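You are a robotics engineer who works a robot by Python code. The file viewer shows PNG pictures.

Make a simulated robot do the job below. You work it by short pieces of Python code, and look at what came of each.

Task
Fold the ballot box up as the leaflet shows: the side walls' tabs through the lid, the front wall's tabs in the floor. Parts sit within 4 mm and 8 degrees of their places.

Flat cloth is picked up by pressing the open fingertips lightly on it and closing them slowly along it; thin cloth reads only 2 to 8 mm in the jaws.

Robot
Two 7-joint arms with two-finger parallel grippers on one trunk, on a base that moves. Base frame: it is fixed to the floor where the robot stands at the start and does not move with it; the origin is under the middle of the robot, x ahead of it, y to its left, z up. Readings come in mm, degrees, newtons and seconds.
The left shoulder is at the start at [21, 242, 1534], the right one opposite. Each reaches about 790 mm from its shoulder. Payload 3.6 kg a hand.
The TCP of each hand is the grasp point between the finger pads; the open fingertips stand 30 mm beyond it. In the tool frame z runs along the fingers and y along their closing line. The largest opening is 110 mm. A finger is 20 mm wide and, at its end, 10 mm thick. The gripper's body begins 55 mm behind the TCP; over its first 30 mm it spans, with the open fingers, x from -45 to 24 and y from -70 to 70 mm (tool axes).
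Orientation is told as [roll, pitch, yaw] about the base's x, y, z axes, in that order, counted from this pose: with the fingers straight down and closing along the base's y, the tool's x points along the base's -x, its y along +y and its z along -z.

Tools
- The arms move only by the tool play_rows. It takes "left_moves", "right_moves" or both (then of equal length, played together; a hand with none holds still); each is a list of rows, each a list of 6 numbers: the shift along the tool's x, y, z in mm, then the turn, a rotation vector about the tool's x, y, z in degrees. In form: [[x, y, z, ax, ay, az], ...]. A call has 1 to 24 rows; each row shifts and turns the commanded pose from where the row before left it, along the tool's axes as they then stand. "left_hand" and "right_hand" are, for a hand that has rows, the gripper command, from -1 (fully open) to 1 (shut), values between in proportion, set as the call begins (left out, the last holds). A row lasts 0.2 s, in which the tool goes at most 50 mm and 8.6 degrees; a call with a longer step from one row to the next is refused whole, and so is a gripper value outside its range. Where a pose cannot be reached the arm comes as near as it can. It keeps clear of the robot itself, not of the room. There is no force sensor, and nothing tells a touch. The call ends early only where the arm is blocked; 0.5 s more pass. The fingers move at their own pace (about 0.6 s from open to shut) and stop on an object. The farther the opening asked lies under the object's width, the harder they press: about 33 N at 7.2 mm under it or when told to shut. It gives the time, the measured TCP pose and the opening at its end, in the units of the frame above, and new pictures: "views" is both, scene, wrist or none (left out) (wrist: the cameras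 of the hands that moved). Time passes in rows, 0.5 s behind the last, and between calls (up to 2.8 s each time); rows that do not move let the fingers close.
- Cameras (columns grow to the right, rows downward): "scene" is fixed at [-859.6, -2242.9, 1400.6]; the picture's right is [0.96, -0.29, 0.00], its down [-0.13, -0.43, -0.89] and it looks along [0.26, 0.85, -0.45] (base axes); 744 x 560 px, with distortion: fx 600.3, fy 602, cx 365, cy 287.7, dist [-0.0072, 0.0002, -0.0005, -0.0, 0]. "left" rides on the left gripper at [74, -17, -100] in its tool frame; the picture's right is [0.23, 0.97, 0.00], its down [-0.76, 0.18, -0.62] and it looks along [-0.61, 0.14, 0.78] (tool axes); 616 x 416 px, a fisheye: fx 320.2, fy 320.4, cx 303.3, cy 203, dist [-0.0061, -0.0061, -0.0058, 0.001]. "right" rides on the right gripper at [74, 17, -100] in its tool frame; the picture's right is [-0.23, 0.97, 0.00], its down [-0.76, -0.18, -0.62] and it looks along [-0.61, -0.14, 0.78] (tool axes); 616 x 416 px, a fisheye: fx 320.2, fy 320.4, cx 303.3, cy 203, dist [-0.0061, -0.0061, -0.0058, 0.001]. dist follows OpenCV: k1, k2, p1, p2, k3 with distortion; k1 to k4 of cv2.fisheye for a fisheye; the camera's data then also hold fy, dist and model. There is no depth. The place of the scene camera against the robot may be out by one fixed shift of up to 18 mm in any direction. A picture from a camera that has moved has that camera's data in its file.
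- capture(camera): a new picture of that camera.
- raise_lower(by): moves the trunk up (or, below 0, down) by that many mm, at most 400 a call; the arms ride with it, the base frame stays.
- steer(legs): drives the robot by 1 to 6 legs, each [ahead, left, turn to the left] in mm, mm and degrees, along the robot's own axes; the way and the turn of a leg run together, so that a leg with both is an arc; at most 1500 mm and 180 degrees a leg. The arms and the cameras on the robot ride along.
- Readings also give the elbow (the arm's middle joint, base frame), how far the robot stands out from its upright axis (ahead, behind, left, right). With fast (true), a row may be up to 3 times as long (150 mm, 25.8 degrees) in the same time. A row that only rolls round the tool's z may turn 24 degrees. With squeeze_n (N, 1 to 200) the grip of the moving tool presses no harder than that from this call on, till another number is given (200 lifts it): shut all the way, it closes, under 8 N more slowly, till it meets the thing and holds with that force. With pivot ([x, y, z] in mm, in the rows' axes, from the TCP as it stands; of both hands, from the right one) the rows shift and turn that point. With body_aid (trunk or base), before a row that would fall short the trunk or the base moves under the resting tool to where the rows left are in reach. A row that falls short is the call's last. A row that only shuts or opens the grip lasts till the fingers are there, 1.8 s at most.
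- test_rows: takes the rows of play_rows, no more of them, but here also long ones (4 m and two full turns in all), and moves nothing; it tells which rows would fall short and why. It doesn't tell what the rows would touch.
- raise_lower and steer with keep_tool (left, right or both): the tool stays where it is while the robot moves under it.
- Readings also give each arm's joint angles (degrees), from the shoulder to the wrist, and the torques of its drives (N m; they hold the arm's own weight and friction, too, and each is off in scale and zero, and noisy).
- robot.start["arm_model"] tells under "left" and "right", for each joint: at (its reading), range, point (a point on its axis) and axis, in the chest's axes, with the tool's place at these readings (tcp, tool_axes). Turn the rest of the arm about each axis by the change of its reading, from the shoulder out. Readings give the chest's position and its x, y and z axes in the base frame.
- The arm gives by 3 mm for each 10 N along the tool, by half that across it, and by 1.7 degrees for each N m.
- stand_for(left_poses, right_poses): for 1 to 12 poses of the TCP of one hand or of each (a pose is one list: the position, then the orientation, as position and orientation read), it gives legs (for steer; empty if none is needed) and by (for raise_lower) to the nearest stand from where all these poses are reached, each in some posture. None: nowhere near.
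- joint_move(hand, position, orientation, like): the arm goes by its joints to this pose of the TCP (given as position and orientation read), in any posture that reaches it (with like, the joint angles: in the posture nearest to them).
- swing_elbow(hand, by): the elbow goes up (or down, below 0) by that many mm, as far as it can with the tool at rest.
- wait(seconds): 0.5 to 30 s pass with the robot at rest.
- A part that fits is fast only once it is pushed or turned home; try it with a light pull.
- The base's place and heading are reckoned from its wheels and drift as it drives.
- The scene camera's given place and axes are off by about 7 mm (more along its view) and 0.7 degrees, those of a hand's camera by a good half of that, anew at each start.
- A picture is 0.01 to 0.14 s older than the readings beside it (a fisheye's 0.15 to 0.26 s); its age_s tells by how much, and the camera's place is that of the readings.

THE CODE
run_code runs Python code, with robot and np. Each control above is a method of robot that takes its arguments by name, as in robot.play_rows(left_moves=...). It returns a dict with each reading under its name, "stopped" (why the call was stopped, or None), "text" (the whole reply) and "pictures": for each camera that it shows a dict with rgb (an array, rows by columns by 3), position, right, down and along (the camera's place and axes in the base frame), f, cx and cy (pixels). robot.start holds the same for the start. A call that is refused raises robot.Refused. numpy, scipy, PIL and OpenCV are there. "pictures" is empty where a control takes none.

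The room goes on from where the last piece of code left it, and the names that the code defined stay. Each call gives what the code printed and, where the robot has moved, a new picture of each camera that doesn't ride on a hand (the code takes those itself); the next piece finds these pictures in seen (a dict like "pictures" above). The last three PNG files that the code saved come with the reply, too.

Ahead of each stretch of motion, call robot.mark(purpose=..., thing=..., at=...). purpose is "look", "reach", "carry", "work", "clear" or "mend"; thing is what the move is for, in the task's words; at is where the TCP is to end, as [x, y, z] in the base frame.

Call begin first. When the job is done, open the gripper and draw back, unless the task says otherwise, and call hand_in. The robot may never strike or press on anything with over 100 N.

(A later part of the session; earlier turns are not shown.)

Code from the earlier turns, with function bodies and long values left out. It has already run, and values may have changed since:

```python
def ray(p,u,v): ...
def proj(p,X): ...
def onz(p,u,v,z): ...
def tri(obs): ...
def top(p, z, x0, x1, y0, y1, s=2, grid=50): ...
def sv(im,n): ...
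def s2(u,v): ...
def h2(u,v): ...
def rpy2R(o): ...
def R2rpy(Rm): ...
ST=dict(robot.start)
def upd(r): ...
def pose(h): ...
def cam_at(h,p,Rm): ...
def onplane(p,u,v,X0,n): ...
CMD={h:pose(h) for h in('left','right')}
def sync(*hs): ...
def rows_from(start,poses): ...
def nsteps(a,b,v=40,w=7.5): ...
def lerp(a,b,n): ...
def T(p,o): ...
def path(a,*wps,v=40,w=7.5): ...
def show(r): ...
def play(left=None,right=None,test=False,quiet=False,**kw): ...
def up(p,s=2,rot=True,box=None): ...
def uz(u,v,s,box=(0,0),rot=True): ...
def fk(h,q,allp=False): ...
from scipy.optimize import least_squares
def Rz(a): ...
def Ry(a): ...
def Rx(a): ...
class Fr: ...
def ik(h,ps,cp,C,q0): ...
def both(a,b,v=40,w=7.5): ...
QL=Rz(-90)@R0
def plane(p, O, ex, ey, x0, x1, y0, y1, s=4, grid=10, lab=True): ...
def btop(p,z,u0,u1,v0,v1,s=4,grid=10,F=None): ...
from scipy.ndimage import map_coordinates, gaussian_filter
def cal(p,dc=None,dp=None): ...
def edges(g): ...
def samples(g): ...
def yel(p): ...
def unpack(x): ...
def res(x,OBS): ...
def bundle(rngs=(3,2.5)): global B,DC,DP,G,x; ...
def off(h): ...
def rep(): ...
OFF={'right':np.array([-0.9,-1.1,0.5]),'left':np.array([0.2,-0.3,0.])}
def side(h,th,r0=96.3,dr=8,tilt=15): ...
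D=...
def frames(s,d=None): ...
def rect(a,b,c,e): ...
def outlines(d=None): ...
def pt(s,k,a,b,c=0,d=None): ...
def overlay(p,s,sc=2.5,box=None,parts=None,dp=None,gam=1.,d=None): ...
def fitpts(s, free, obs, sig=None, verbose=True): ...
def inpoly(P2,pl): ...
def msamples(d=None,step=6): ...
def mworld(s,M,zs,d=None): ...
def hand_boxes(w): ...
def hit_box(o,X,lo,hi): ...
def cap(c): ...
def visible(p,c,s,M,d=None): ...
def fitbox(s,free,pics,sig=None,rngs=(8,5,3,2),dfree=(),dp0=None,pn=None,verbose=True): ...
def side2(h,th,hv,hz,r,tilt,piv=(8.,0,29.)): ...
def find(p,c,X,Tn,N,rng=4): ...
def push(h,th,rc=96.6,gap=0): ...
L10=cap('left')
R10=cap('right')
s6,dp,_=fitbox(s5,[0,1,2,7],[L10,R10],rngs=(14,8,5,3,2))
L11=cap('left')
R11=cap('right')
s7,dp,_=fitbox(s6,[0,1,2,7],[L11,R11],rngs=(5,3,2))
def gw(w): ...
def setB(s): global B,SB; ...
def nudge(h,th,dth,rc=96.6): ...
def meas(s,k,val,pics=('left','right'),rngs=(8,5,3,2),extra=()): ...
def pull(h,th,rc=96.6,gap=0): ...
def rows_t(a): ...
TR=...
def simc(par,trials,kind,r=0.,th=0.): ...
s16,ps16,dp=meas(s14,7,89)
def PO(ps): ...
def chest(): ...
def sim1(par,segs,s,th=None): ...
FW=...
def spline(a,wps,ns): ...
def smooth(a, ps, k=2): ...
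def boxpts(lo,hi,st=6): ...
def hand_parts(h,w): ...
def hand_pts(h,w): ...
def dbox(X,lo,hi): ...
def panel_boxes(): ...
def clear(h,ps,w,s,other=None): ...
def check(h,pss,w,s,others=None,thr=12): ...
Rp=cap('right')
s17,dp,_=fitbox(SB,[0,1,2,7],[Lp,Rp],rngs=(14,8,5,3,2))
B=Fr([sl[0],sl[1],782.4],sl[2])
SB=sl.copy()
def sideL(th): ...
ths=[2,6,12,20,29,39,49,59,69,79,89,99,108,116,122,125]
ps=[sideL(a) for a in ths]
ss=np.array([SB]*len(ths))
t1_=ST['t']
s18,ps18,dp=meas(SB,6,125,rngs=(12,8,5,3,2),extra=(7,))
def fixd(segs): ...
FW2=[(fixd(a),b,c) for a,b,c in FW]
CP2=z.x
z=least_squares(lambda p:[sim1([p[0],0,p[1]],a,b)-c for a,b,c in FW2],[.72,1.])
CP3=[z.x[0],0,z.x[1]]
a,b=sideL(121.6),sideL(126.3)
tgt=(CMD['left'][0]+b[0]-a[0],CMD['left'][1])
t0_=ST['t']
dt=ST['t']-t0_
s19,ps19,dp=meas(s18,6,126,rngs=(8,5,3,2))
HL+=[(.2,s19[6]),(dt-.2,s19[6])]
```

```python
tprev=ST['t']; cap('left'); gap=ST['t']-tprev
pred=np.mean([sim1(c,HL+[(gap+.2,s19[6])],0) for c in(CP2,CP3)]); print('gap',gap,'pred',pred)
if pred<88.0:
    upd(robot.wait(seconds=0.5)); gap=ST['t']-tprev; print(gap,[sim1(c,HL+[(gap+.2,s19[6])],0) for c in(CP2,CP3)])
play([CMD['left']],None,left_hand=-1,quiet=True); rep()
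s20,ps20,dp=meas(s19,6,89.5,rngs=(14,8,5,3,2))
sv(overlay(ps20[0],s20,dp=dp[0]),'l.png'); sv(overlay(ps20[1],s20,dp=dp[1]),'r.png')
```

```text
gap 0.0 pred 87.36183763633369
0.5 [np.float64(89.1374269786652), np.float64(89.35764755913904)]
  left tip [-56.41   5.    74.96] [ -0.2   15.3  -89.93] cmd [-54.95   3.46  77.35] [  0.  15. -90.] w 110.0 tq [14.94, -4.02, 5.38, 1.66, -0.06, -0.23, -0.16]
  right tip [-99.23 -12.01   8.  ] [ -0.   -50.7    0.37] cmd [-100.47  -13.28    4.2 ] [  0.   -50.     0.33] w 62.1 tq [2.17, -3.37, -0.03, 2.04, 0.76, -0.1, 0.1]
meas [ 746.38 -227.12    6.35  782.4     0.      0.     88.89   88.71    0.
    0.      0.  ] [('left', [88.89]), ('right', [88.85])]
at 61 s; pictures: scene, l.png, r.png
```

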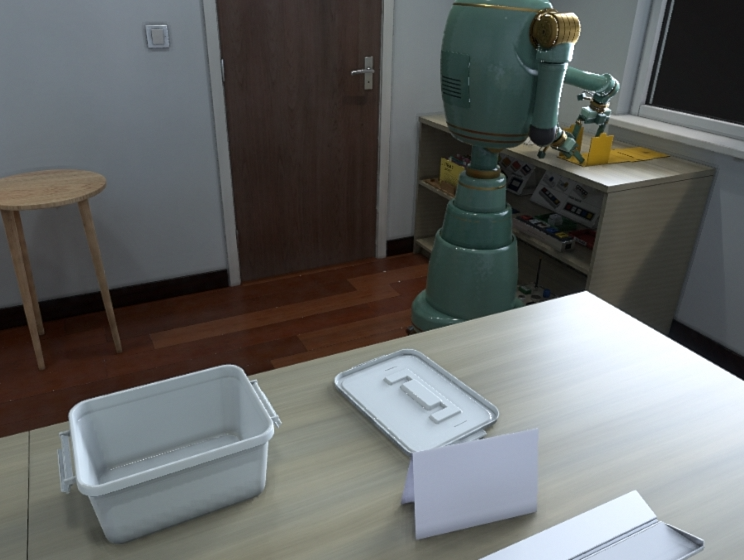

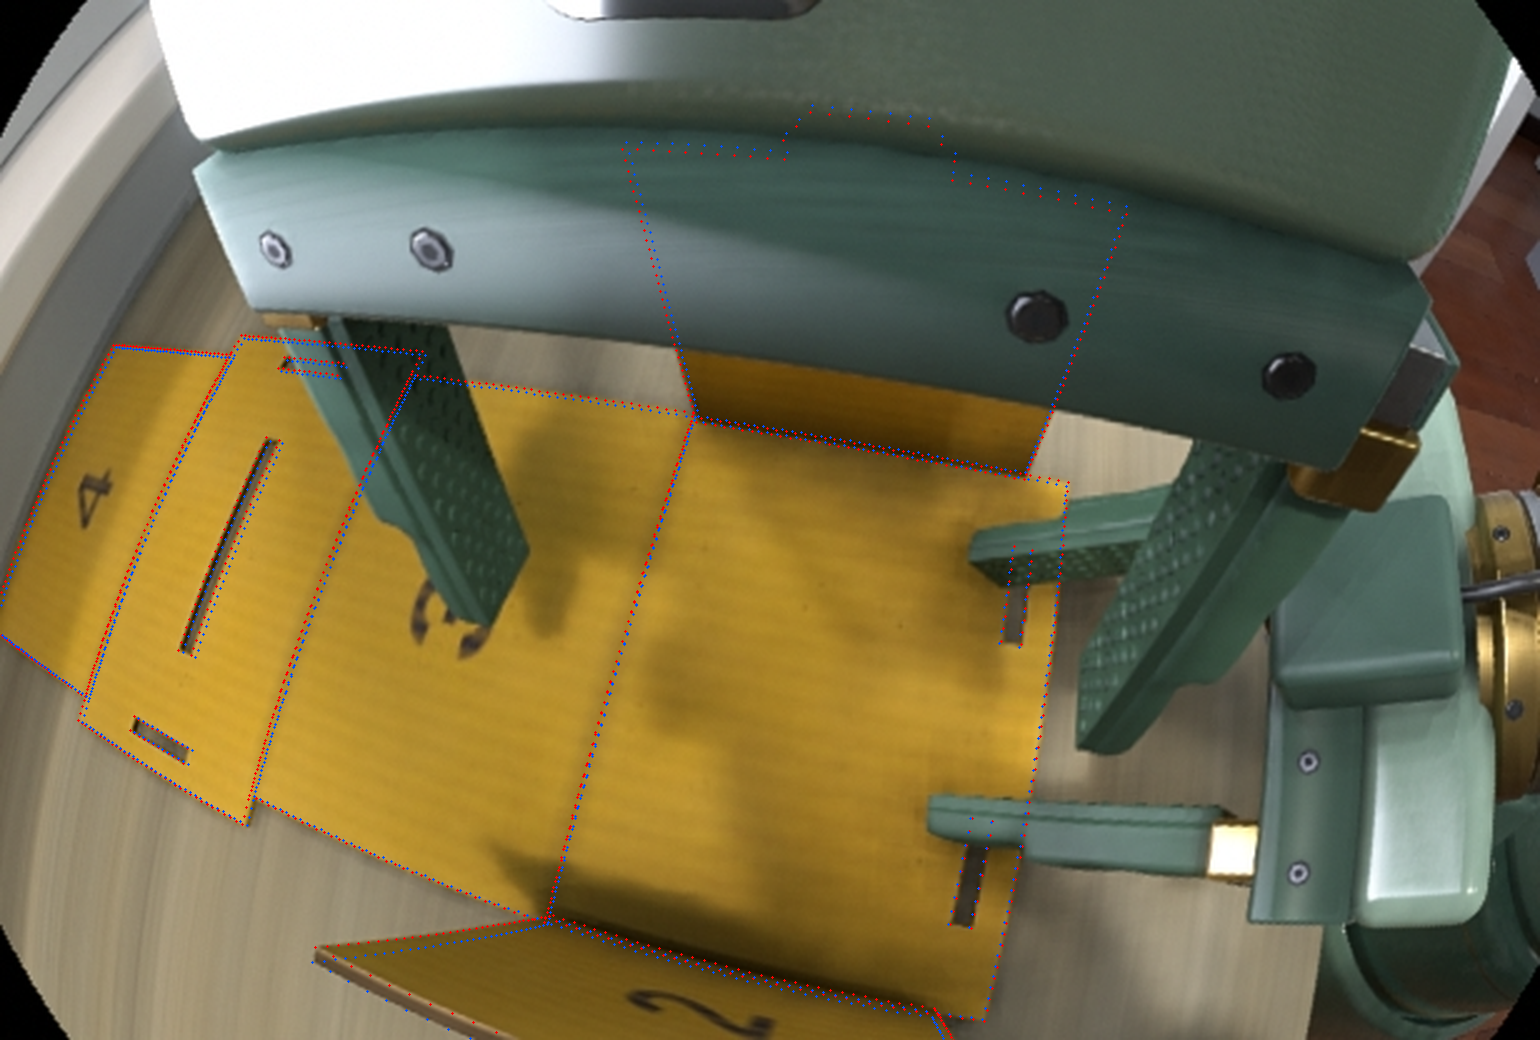

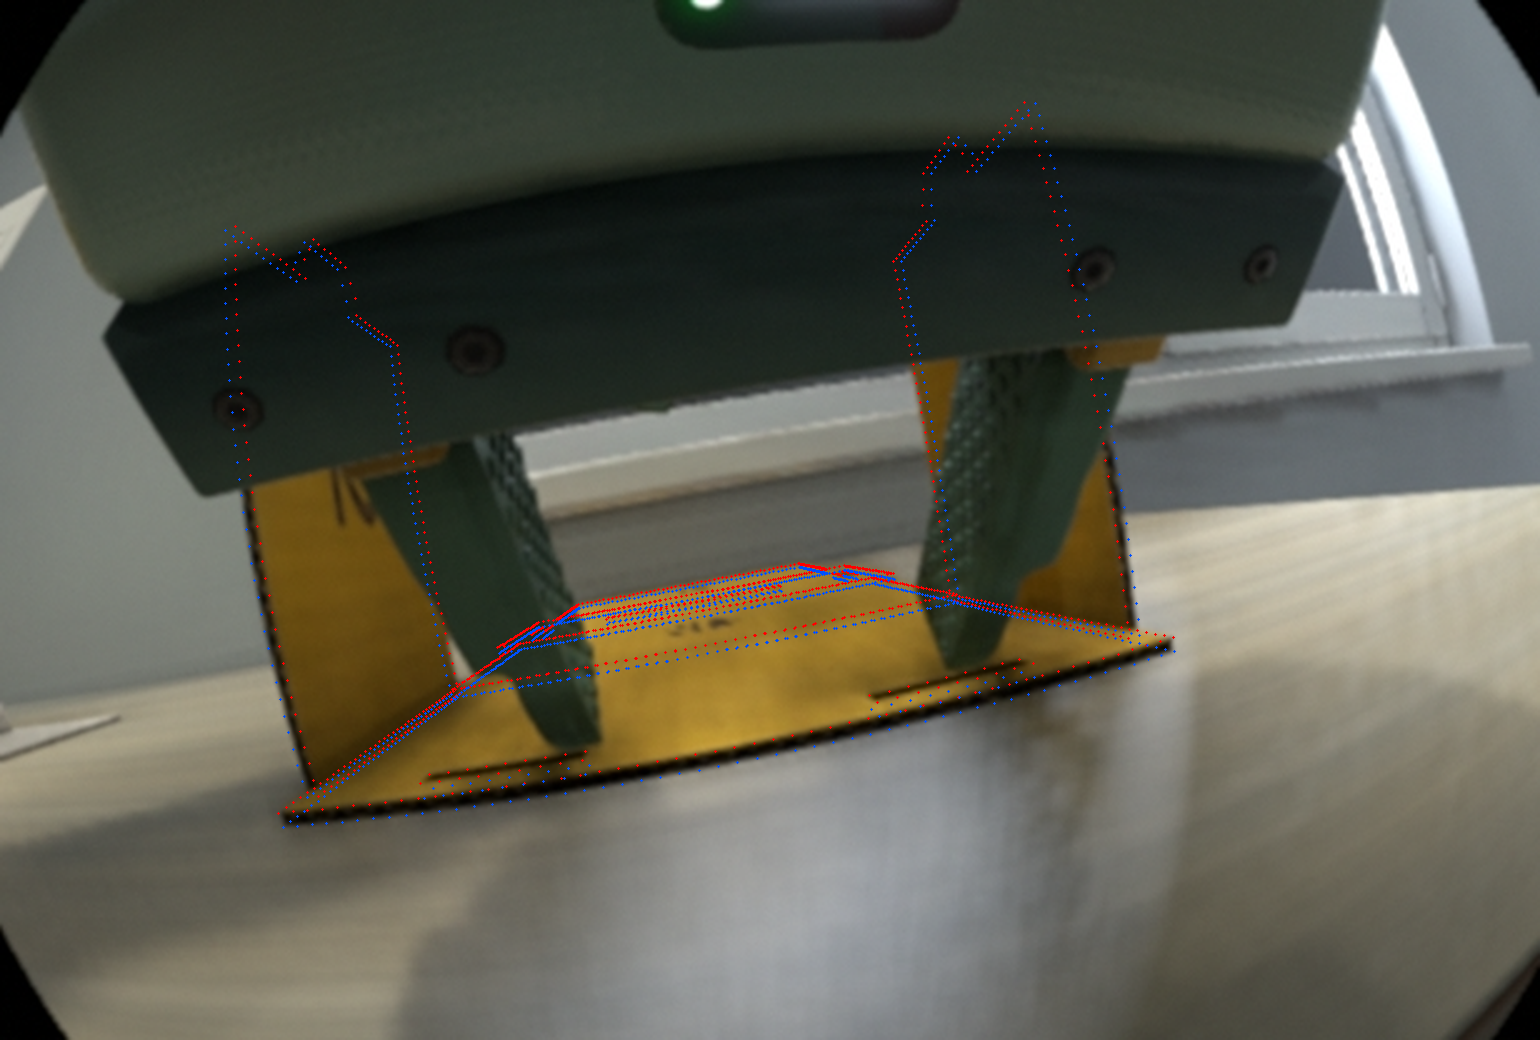

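```python
def fronted(p,s,dp=None,k='right',r1=60):
    # centre and width of the dark front edge of a side wall along its height, in the floor's frame
    c=cal(p,dp=dp); o,Q=frames(s)['floor']; sg=-1 if k=='right' else 1; lum=p['rgb'].astype(float)[...,:2].mean(2); out=[]
    for z in np.arange(6,r1,4.):
        vs=np.arange(-9,9,.05); pr=np.mean([map_coordinates(lum,proj(c,o+np.c_[np.full(len(vs),D['u0']),sg*(D['a']+vs),np.full(len(vs),z+dz)]@Q.T).T[::-1],order=3) for dz in np.linspace(-2,2,9)],0)
        j=np.argmin(pr+abs(vs)*3); a=pr[max(j-70,0)]; b=pr[min(j+70,len(vs)-1)]; lo=pr[j]
        i0=j
        while i0>0 and pr[i0]<(a+lo)/2: i0-=1
        i1=j
        while i1<len(vs)-1 and pr[i1]<(b+lo)/2: i1+=1
        out.append((z,vs[i0],vs[i1]))
    return np.array(out)
for nm,p,s,k,r1 in(('right wall t49 L',ps16[0],s16,'right',68),('right wall t54 R',Rp,s17,'right',52),('right wall t61 R',ps20[1],s20,'right',52),('left wall t61 R',ps20[1],s20,'left',60)):
    t,dp_,_=fitbox(s,[0,1,2,6,7],[p],rngs=(4,3,2),verbose=False)
    e=fronted(p,t,dp_[0],k,r1); f0=np.polyfit(e[:,0],e[:,1],1); f1=np.polyfit(e[:,0],e[:,2],1)
    print(nm,t[6:8],'inner',90-np.degrees(f0[0]).round(2),f0[1].round(2),'outer',90-np.degrees(f1[0]).round(2),f1[1].round(2),'w',(e[:,2]-e[:,1]).mean().round(2))
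    o,Q=frames(t)['floor']; sg=-1 if k=='right' else 1
    globals()['im_'+nm.replace(' ','_')]=plane(cal(p,dp=dp_[0]),o+Q@[D['u0'],0,0],-Q[:,1],Q[:,2],-sg*79.6-14,-sg*79.6+14,-6,74,10,4)
sv(np.hstack([v for k,v in list(globals().items()) if k.startswith('im_')]),'a.png')
```

```text
right wall t49 L [ 0.2  90.13] inner 89.4 -1.21 outer 89.61 0.76 w 1.83
right wall t54 R [ 0.06 89.74] inner 88.99 -1.42 outer 87.81 0.09 w 2.09
right wall t61 R [88.86 89.21] inner 88.2 -1.53 outer 87.01 -0.06 w 2.05
left wall t61 R [88.86 89.21] inner 88.81 -1.16 outer 88.35 0.74 w 2.16
at 61 s; pictures: a.png
```

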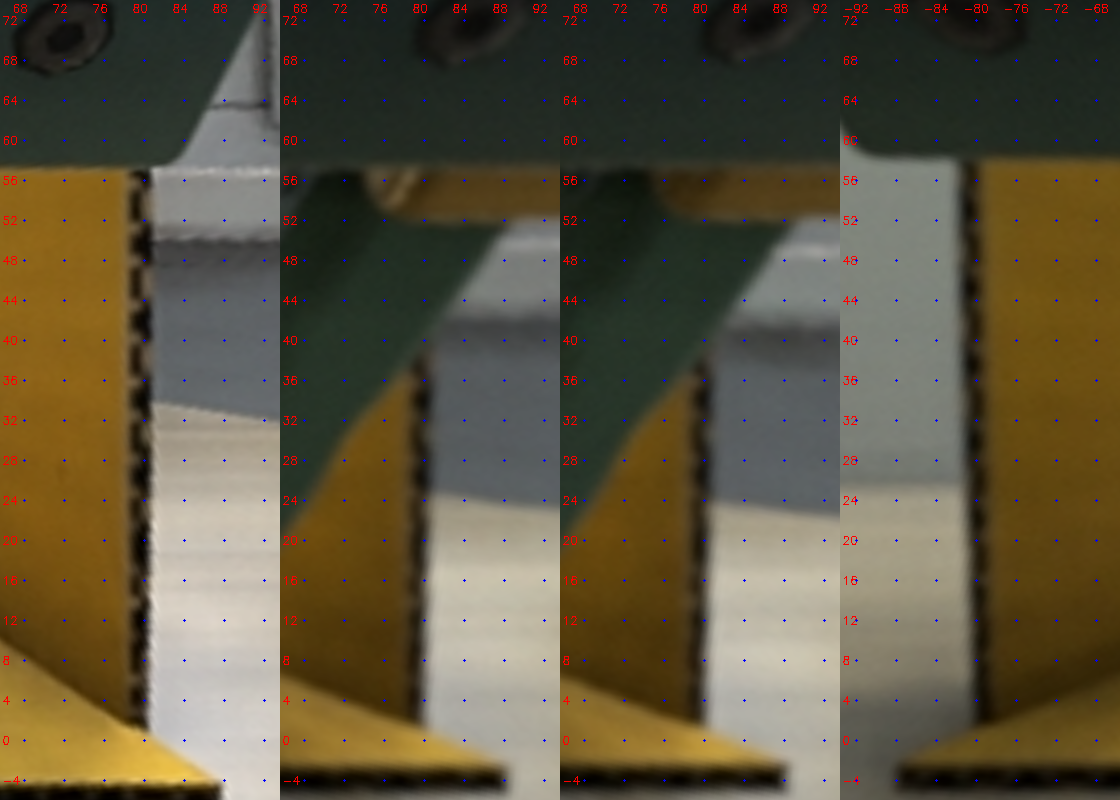

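```python
TH=2.1
_ms=msamples
def msamples(d=None,step=None): return _ms(d,STEP)
STEP=2.0
t,dp_,dd=fitbox(s20,[0,1,2,6,7],ps20+[],rngs=(3,2),dfree=['a','hw','ht','u0','uf','al','ab'])
for nm,p,s in(('t30 L',L10,s6),('t33 L',L11,s7),('t30 R',R10,s6),('t33 R',R11,s7),('t49 L',ps16[0],s16),('t49 R',ps16[1],s16),('t54 R',Rp,s17),('t59 R',ps18[1],s18),('t60 R',ps19[1],s19),('t61 R',ps20[1],s20),('t61 L',ps20[0],s20)):
    t,dp_,_=fitbox(s,[0,1,2,6,7],[p],rngs=(3,2),verbose=False,pn=np.array([1,1,1,.6,.6,.6])); print(nm,t[[0,1,2,6,7]],dp_[0])
```

```text
state [ 746.26 -227.07    6.42  782.4     0.      0.     89.09   88.68    0.
    0.      0.  ] sd [0.87 1.   0.32 0.12 0.42 0.09 0.39 3.   0.13 0.08 0.08 0.06] med 0.13 {'a': 79.5, 'hw': 111.6, 'ht': 123.3, 'u0': -106.8, 'uf': -120.9, 'al': 91.4, 'ab': 81.0}
   left dp [-0.16 -0.32 -2.39 -0.2  -0.24  0.13] {'floor': 90, 'left': 57, 'right': 17, 'back': 88, 'lid': 185, 'front': 142}
   right dp [ 0.16  0.32 -0.63 -0.2   0.08 -0.09] {'floor': 107, 'left': 23, 'right': 19, 'back': 11, 'lid': 0, 'front': 0}
t30 L [ 746.03 -232.45    6.98    0.22   80.64] [-0.   -0.    0.86  0.01 -0.22  0.  ]
t33 L [ 746.05 -232.45    6.95    0.23   80.6 ] [-0.    0.    0.86  0.   -0.2   0.01]
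t30 R [ 745.75 -233.13    7.15    0.     80.41] [ 0.    0.    0.25 -0.2  -0.07 -0.  ]
t33 R [ 745.06 -231.76    7.12    0.     80.43] [ 0.01 -0.   -0.01 -0.06 -0.06 -0.01]
t49 L [ 743.71 -229.26    6.63    0.19   90.32] [ 0.01 -0.01 -0.48  0.06 -0.12 -0.  ]
t49 R [ 744.69 -233.41    6.82   -0.     90.12] [-0.    0.03  0.5  -0.21 -0.15  0.01]
t54 R [ 743.86 -228.25    6.25    0.07   89.47] [ 0.01  0.01  0.24 -0.13  0.31  0.  ]
t59 R [ 746.47 -227.35    6.34  122.33   88.9 ] [-0.   -0.01 -0.57 -0.13 -0.01 -0.02]
t60 R [ 746.32 -227.17    6.63  128.41   88.48] [ 0.   -0.   -0.55 -0.23  0.08 -0.01]
t61 R [ 746.46 -227.41    6.34   88.94   89.02] [-0.    0.   -0.55 -0.15  0.04  0.  ]
t61 L [ 746.64 -226.93    6.28   89.01   87.66] [-0.   -0.   -2.65 -0.24 -0.31  0.  ]
at 61 s; pictures: none, as the robot has not moved
```

```python
D.update(a=79.55,hw=111.0,u0=-106.9)
for m in(125,126,127,128,129):
    sg=rows_t([98,108,116,m-5.5,m-2,m])+[(.35,m)]+rows_t([m-4.5,114,104,96]); print(m,[round(sim1(c,sg,88.95),2) for c in(CP2,CP3)])
s20[7]=90.1; setB(s20)
OFF['left']=np.array([-0.5,0.8,-0.8])
w=[B.tip([-54,22,98],Rx(11)@QL),B.tip([-54,48,117],Rx(6)@QL),B.tip([-54,76,121],Rx(2)@QL),B.tip([-54,98,118],QL),B.tip([-54,102,106],QL),push('left',87,gap=3)]
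ps=w+[push('left',a) for a in(98,108,116,121.5,125,127)]
check('left',w,62,SB,('right',[pose('right')],62),thr=7); check('left',w[:2],110,SB,('right',[pose('right')],62),thr=7)
play(ps,None,test=True);
```

```text
125 [np.float64(89.62), np.float64(88.98)]
126 [np.float64(89.95), np.float64(89.28)]
127 [np.float64(90.3), np.float64(89.64)]
128 [np.float64(90.67), np.float64(90.03)]
129 [np.float64(91.06), np.float64(90.46)]
left 5 [-54.  99.  96.] {'left': (6.1, 'f+')}
every row is in reach
at 61 s; pictures: scene
```

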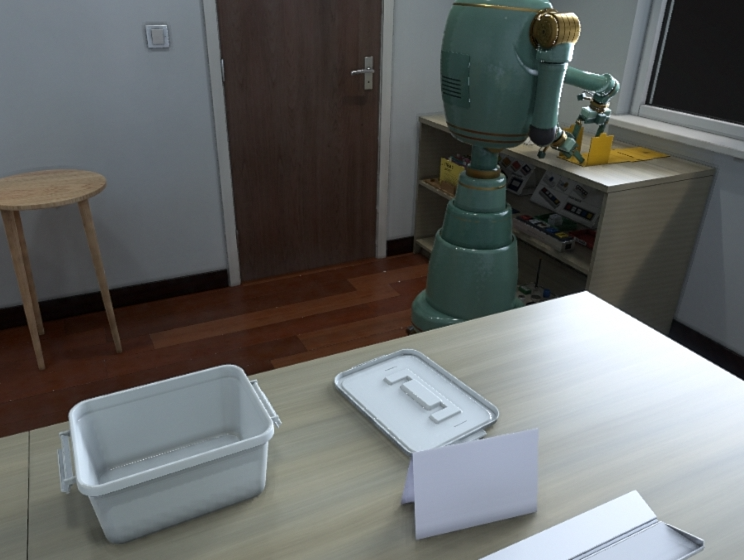

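```python
ps=w+[push('left',a) for a in(98,108,116,121,124.5,126.4)]
robot.mark(purpose='work',thing='left side wall',at=list(ps[-1][0]))
play(ps,None,left_hand=gw(62),quiet=True); rep()
s21,ps21,dp=meas(s20,6,127,rngs=(8,5,3,2)); m=s21[6]
def pr_(w_): return np.mean([sim1(c,rows_t([98,108,116,m-5.5,m-2,m])+[(.35+w_,m)]+rows_t([m-4.5,114,104,96]),88.95) for c in(CP2,CP3)])
ws=[0,.5,.7,1,1.5]; print([round(pr_(a),2) for a in ws]); w_=ws[int(np.argmin([abs(pr_(a)-89.9)+.15*a for a in ws]))]
if pr_(1.5)<89.5:
    play([nudge('left',m,127-m)],None,quiet=True); s21,ps21,dp=meas(s21,6,127)
elif w_>0: upd(robot.wait(seconds=w_))
play([push('left',a) for a in(122,114,105,97,90,84)],None,quiet=True); rep()
s22,ps22,dp=meas(s21,6,90)
sv(overlay(ps22[0],s22,dp=dp[0]),'l.png'); sv(overlay(ps22[1],s22,dp=dp[1]),'r.png')
```

```text
left tip [-55.94  33.52  75.4 ] [  0.     0.4  -89.95] cmd [-53.75  32.47  78.02] [  0.   0. -90.] w 67.4 tq [14.51, -1.76, 6.07, 2.66, -0.07, 0.17, -0.04]
  right tip [-98.65 -10.18   8.  ] [ -0.   -50.7    0.45] cmd [-99.89 -11.45   4.2 ] [ -0.   -50.     0.41] w 62.1 tq [2.06, -3.43, 0.07, 2.28, 0.78, -0.15, 0.11]
meas [ 745.83 -227.2     6.24  782.4     0.      0.    125.98   90.1     0.
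    0.      0.  ] [('left', [125.95]), ('right', [125.88])]
[np.float64(89.61), np.float64(89.97), np.float64(90.07), np.float64(90.18), np.float64(90.31)]
  left tip [-55.2  104.11  94.  ] [ -0.    -0.1  -90.05] cmd [-53.75 101.65  95.36] [  0.   0. -90.] w 62.1 tq [14.44, -0.94, 6.61, 2.15, 0.02, -0.01, -0.09]
  right tip [-98.64 -10.08   8.  ] [ -0.   -50.7    0.45] cmd [-99.89 -11.45   4.2 ] [ -0.   -50.     0.41] w 62.1 tq [2.03, -3.57, -0.02, 2.01, 0.73, -0.19, 0.13]
meas [ 745.2  -226.1     6.3   782.4     0.      0.     92.28   90.1     0.
    0.      0.  ] [('left', [91.95]), ('right', [92.5])]
at 66 s; pictures: scene, l.png, r.png
```

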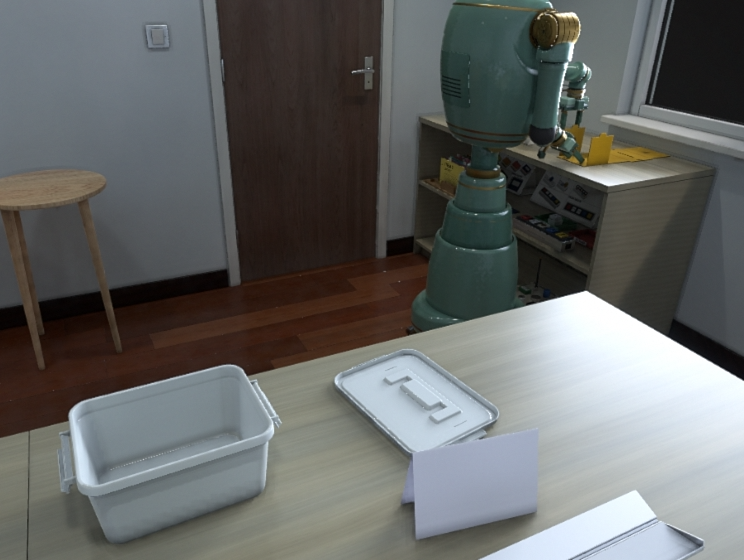

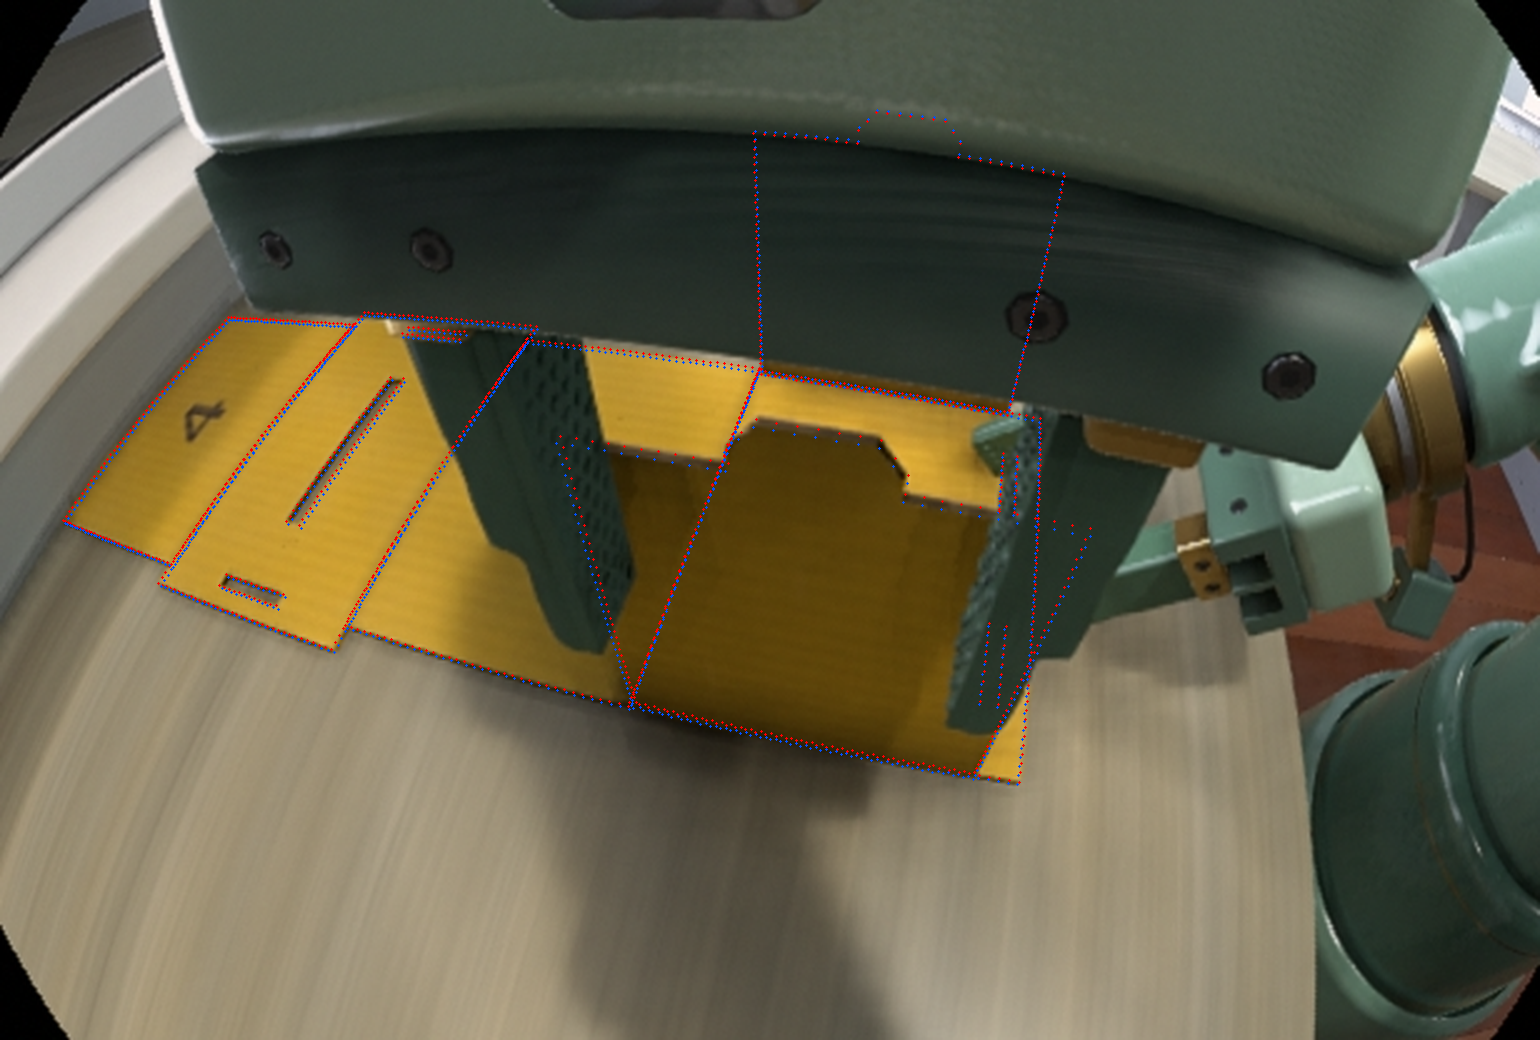

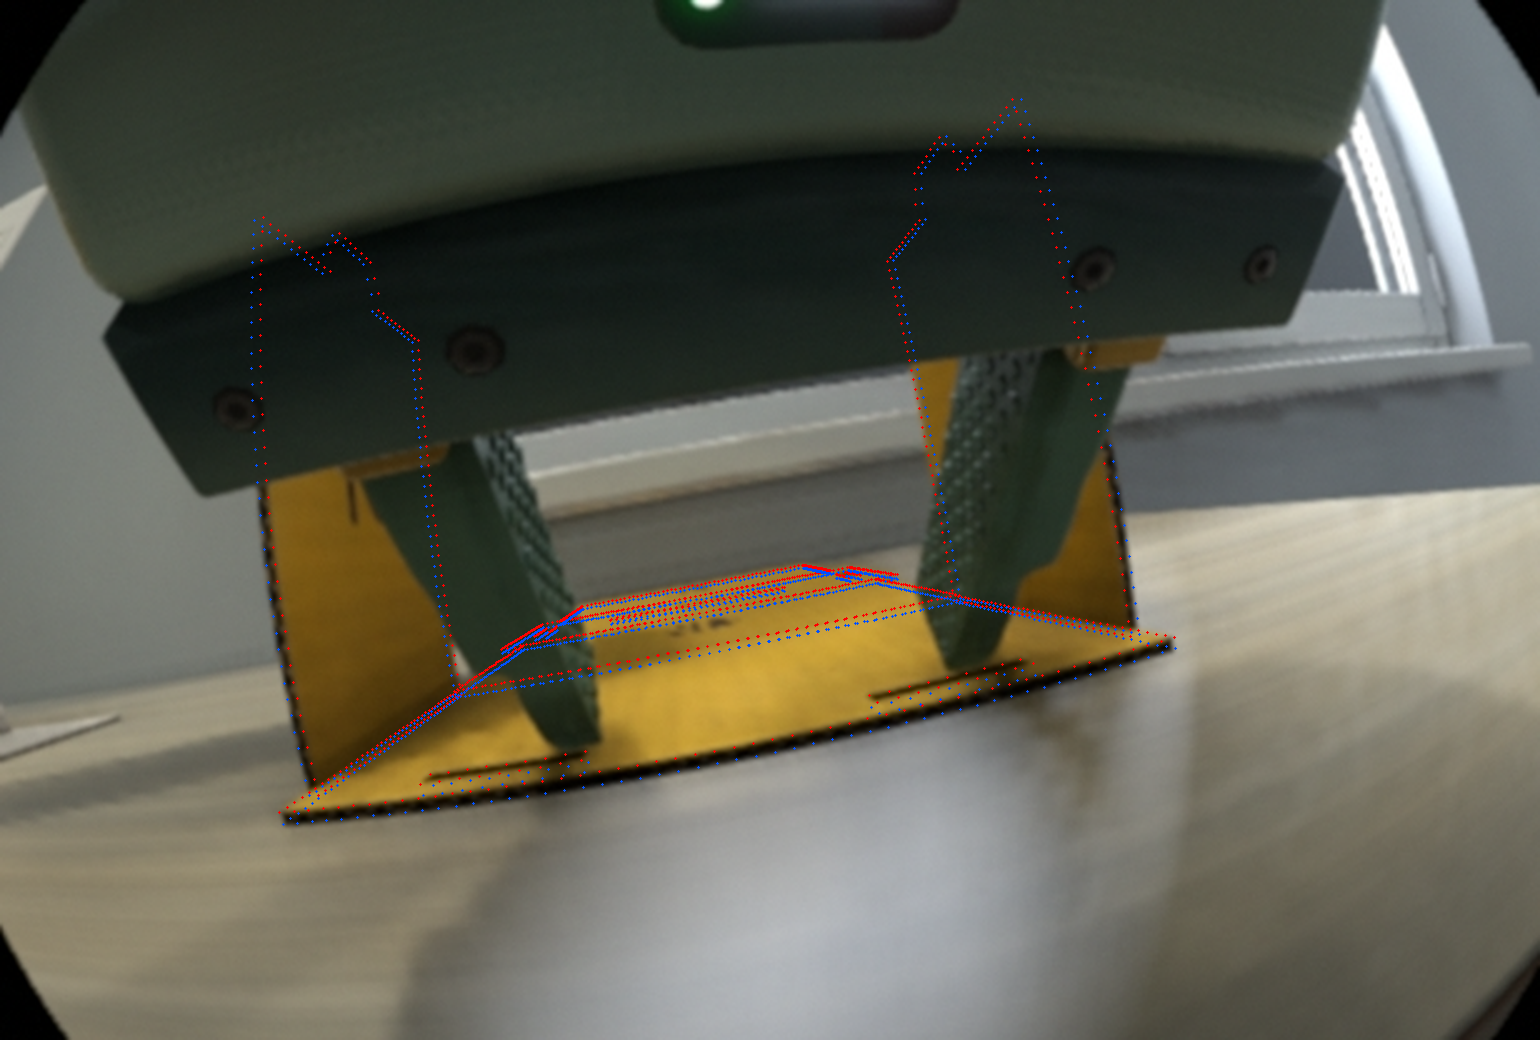

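```python
TRR=[(fixd(a),b) for a,b in TR]
TRR[0]=(TRR[0][0][:-1]+[(.05,58.)],58.3)
TRL=[(rows_t([a*121.6/125 for a in ths])+[(.75,121.6),(.2,127.9),(.5+.5+.2,127.9),(.05,88.)],88.9),(rows_t([98,108,116,120.5,124,126])+[(.85,126)]+rows_t([122,114,105,97,90]),92.2)]
def simg(par,trials,kind,r=0.,th=0.,idle=0.):
    out=[]; b=par[0]
    for segs,_ in trials:
        for d,v in list(segs)+([(idle,None)] if idle else []):
            n=max(1,int(d/.025)); dt=d/n
            for a in (np.linspace(th,v,n+1)[1:] if v is not None else [None]*n):
                if a is None: a=b*r
                e=a-r
                if kind=='pow': r+=np.sign(e)*min(max(abs(e)-par[1],0),10*(max(abs(e)-par[1],0)/10)**par[3]*dt/par[2])
                elif kind=='pc': r=np.clip(r,a-par[3],a+par[3]); e=a-r; r+=np.sign(e)*max(abs(e)-par[1],0)*dt/par[2]
                elif kind=='pc2': # creep driven by the torque (angle less rest), with a threshold
                    r=np.clip(r,a-par[3],a+par[3]); e=a-b*r; r+=(e*dt/par[2] if abs(e)>par[1] else 0)
                elif kind=='frac': # rest is r itself; springback a share of the fold, both ways
                    r=max(r,par[4]*a-par[3]); r=min(r,a+par[5]); e=a-r; r+=np.sign(e)*max(abs(e)-par[1],0)*dt/par[2]
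            if v is not None: th=v
        th=b*r; out.append(th)
    return np.array(out),r
yy=np.array([t[1] for t in TRR+TRL]); GF={}
def allp(p,k): return np.r_[simg(p,TRR,k)[0],simg(p,TRL,k)[0]]
for kind,p0,lo,hi in(('pow',[.85,15,1,2],[.6,0,.01,.5],[1,40,100,8]),('pc',[.85,10,3,32],[.6,0,.01,10],[1,40,100,60]),('pc2',[.85,10,8,32],[.6,9.9,.01,10],[1,10.1,100,60]),('frac',[1,10,8,15,.75,20],[.9999,0,.01,-30,.4,5],[1.0001,40,100,60,1,60])):
    z=least_squares(lambda p:allp(p,kind)-yy,p0,bounds=(lo,hi),diff_step=1e-3); GF[kind]=z.x
    r=simg(z.x,TRL,kind)[1]
    print(kind,z.x,z.fun,'\n   ',[(m,simg(z.x,[(rows_t([(92+m)/2,m])+[(.35,m)]+rows_t([(92+m)/2,92]),0)],kind,r,92.2)[0][0].round(1).item()) for m in(88,85,82,79,76,73)])
```

```text
pow [ 0.84  0.   50.89  3.81] [-1.26  0.22  0.42 -0.34  1.08 -0.02  0.38 -0.97] 
    [(88, 89.4), (85, 88.6), (82, 87.7), (79, 86.6), (76, 85.3), (73, 83.8)]
pc [ 0.84 12.07  1.96 33.  ] [-1.05 -0.12 -0.19 -0.36  0.89  0.5   0.14 -0.26] 
    [(88, 89.1), (85, 88.4), (82, 87.6), (79, 86.9), (76, 86.2), (73, 85.1)]
pc2 [ 0.84 10.1  13.17 28.66] [-0.66  1.09 -1.32 -0.21  2.42  1.36 -2.22 -0.64] 
    [(88, 91.6), (85, 91.6), (82, 91.6), (79, 90.1), (76, 87.5), (73, 85.0)]
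frac [ 1.   30.16  2.03 11.8   0.71 15.91] [ 0.15 -0.7   0.06 -0.    0.44  0.45 -0.16 -0.24] 
    [(88, 92.0), (85, 92.0), (82, 92.0), (79, 92.0), (76, 91.9), (73, 88.9)]
at 66 s; pictures: none, as the robot has not moved
```

```python
setB(s22); OFF['left']=np.array([-1.0,1.3,-1.6])
w=[B.tip([-53.3,101,112],QL),B.tip([-53.3,90,120],QL),B.tip([-53.3,64,120],QL),B.tip([-53.3,56,111],QL),B.tip([-53.3,57,98],QL)]
robot.mark(purpose='mend',thing='left side wall',at=list(pull('left',81)[0]))
play(w+[pull('left',a) for a in(90,84.5,81)],None,quiet=True); rep()
s23,ps23,dp=meas(s22,6,81)
play([pull('left',a) for a in(85,90,95.5)],None,quiet=True)
s24,ps24,dp=meas(s23,6,91)
sv(overlay(ps24[0],s24,dp=dp[0]),'l.png')
```

```text
left tip [-54.41  83.98  94.6 ] [  0.   0. -90.] cmd [-53.25  82.08  95.91] [  0.   0. -90.] w 62.1 tq [14.74, -0.44, 6.51, 2.15, -0.03, 0.01, -0.13]
  right tip [-97.59 -11.41   8.  ] [ -0.  -50.7   0.5] cmd [-98.82 -12.68   4.2 ] [ -0.   -50.     0.46] w 62.1 tq [2.05, -3.34, -0.09, 2.14, 0.73, -0.15, 0.11]
meas [ 746.3  -227.04    6.13  782.4     0.      0.     79.46   90.1     0.
    0.      0.  ] [('left', [79.43]), ('right', [79.72])]
meas [ 745.43 -228.33    5.77  782.4     0.      0.     90.48   90.1     0.
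    0.      0.  ] [('left', [90.57]), ('right', [81.3])]
at 69 s; pictures: scene, l.png
```

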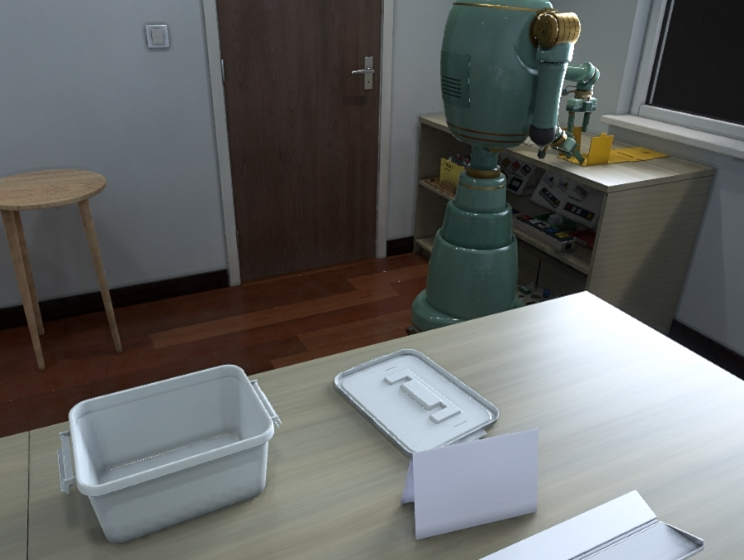

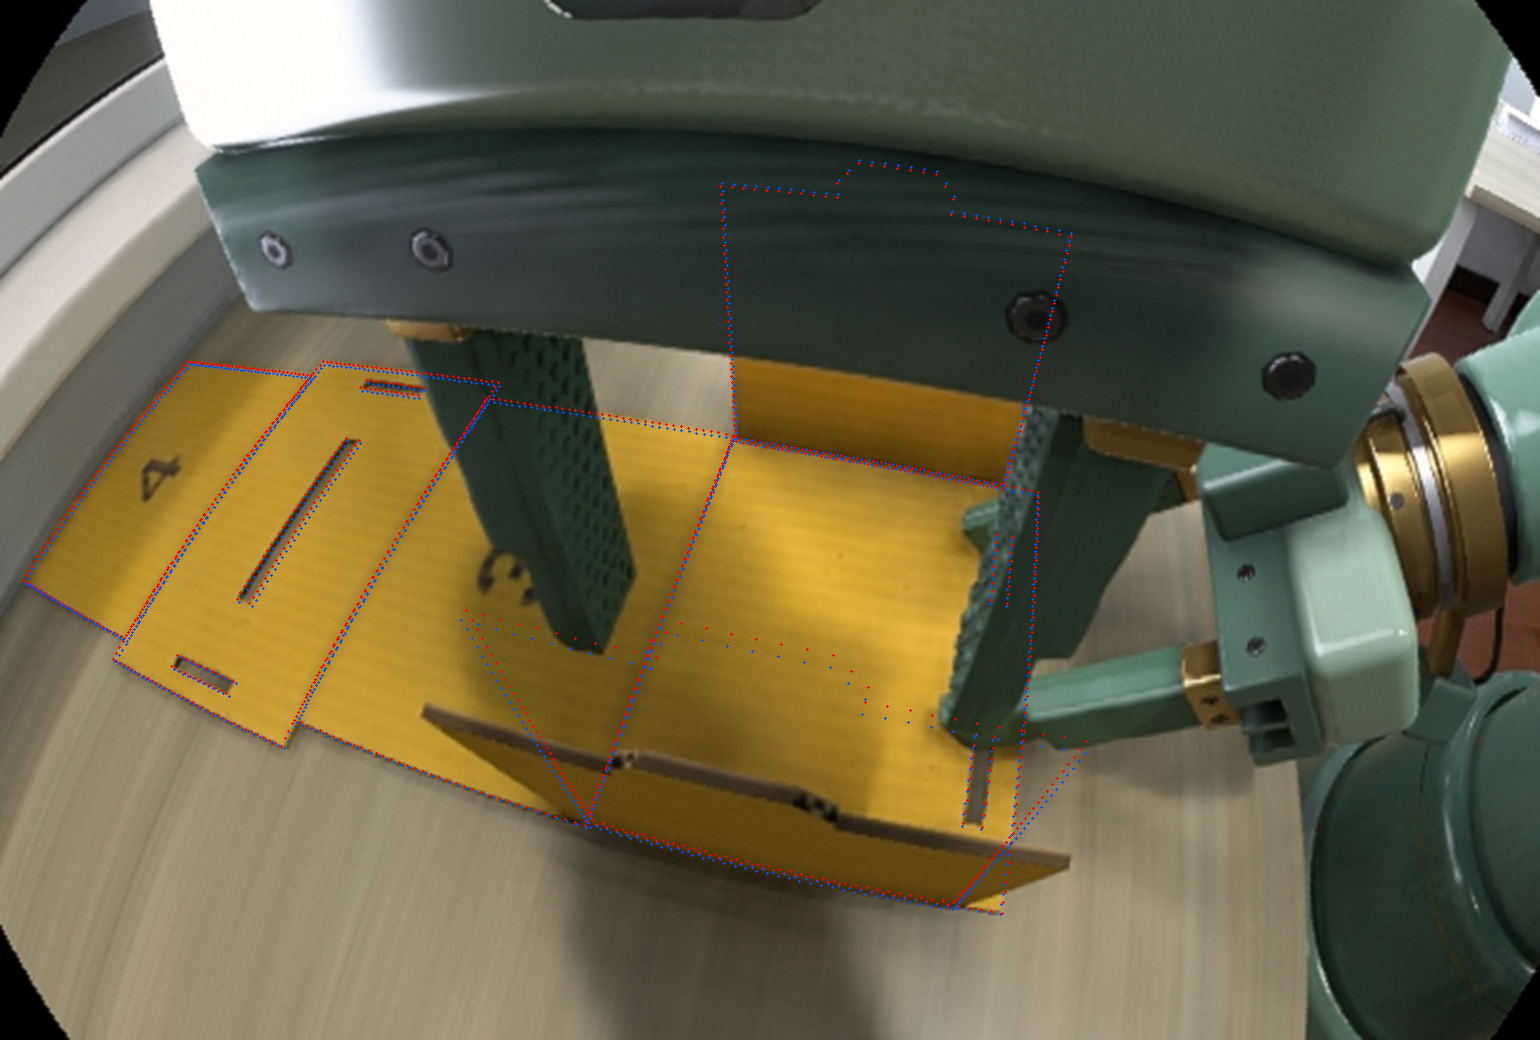

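```python
s24,ps24,dp=meas(s23,6,80.5)
setB(s24)
w=[B.tip([-53.3,70,112],QL),B.tip([-53.3,90,119],QL),B.tip([-53.3,114,116],QL),B.tip([-53.3,121,106],QL),push('left',80,gap=5)]
robot.mark(purpose='mend',thing='left side wall',at=list(push('left',90)[0]))
play(w+[push('left',a) for a in(82,85.5,88)],None,quiet=True); rep()
s25,ps25,dp=meas(s24,6,88)
sv(overlay(ps25[0],s25,dp=dp[0]),'l.png')
```

```text
meas [ 746.32 -228.42    5.99  782.4     0.      0.     80.89   90.1     0.
    0.      0.  ] [('left', [80.86]), ('right', [81.26])]
  left tip [-54.78  94.3   97.6 ] [  0.     0.1  -90.09] cmd [-53.25  93.42  96.79] [  0.   0. -90.] w 62.1 tq [15.04, -0.72, 6.93, 2.27, -0.04, 0.04, -0.13]
  right tip [-98.4   -9.51   8.  ] [ -0.   -50.7    0.81] cmd [-99.62 -10.79   4.2 ] [ -0.   -50.     0.76] w 62.1 tq [1.92, -3.49, -0.05, 2.38, 0.75, -0.13, 0.11]
meas [ 746.55 -228.1     6.01  782.4     0.      0.     87.86   90.1     0.
    0.      0.  ] [('left', [87.79]), ('right', [88.42])]
at 71 s; pictures: scene, l.png
```

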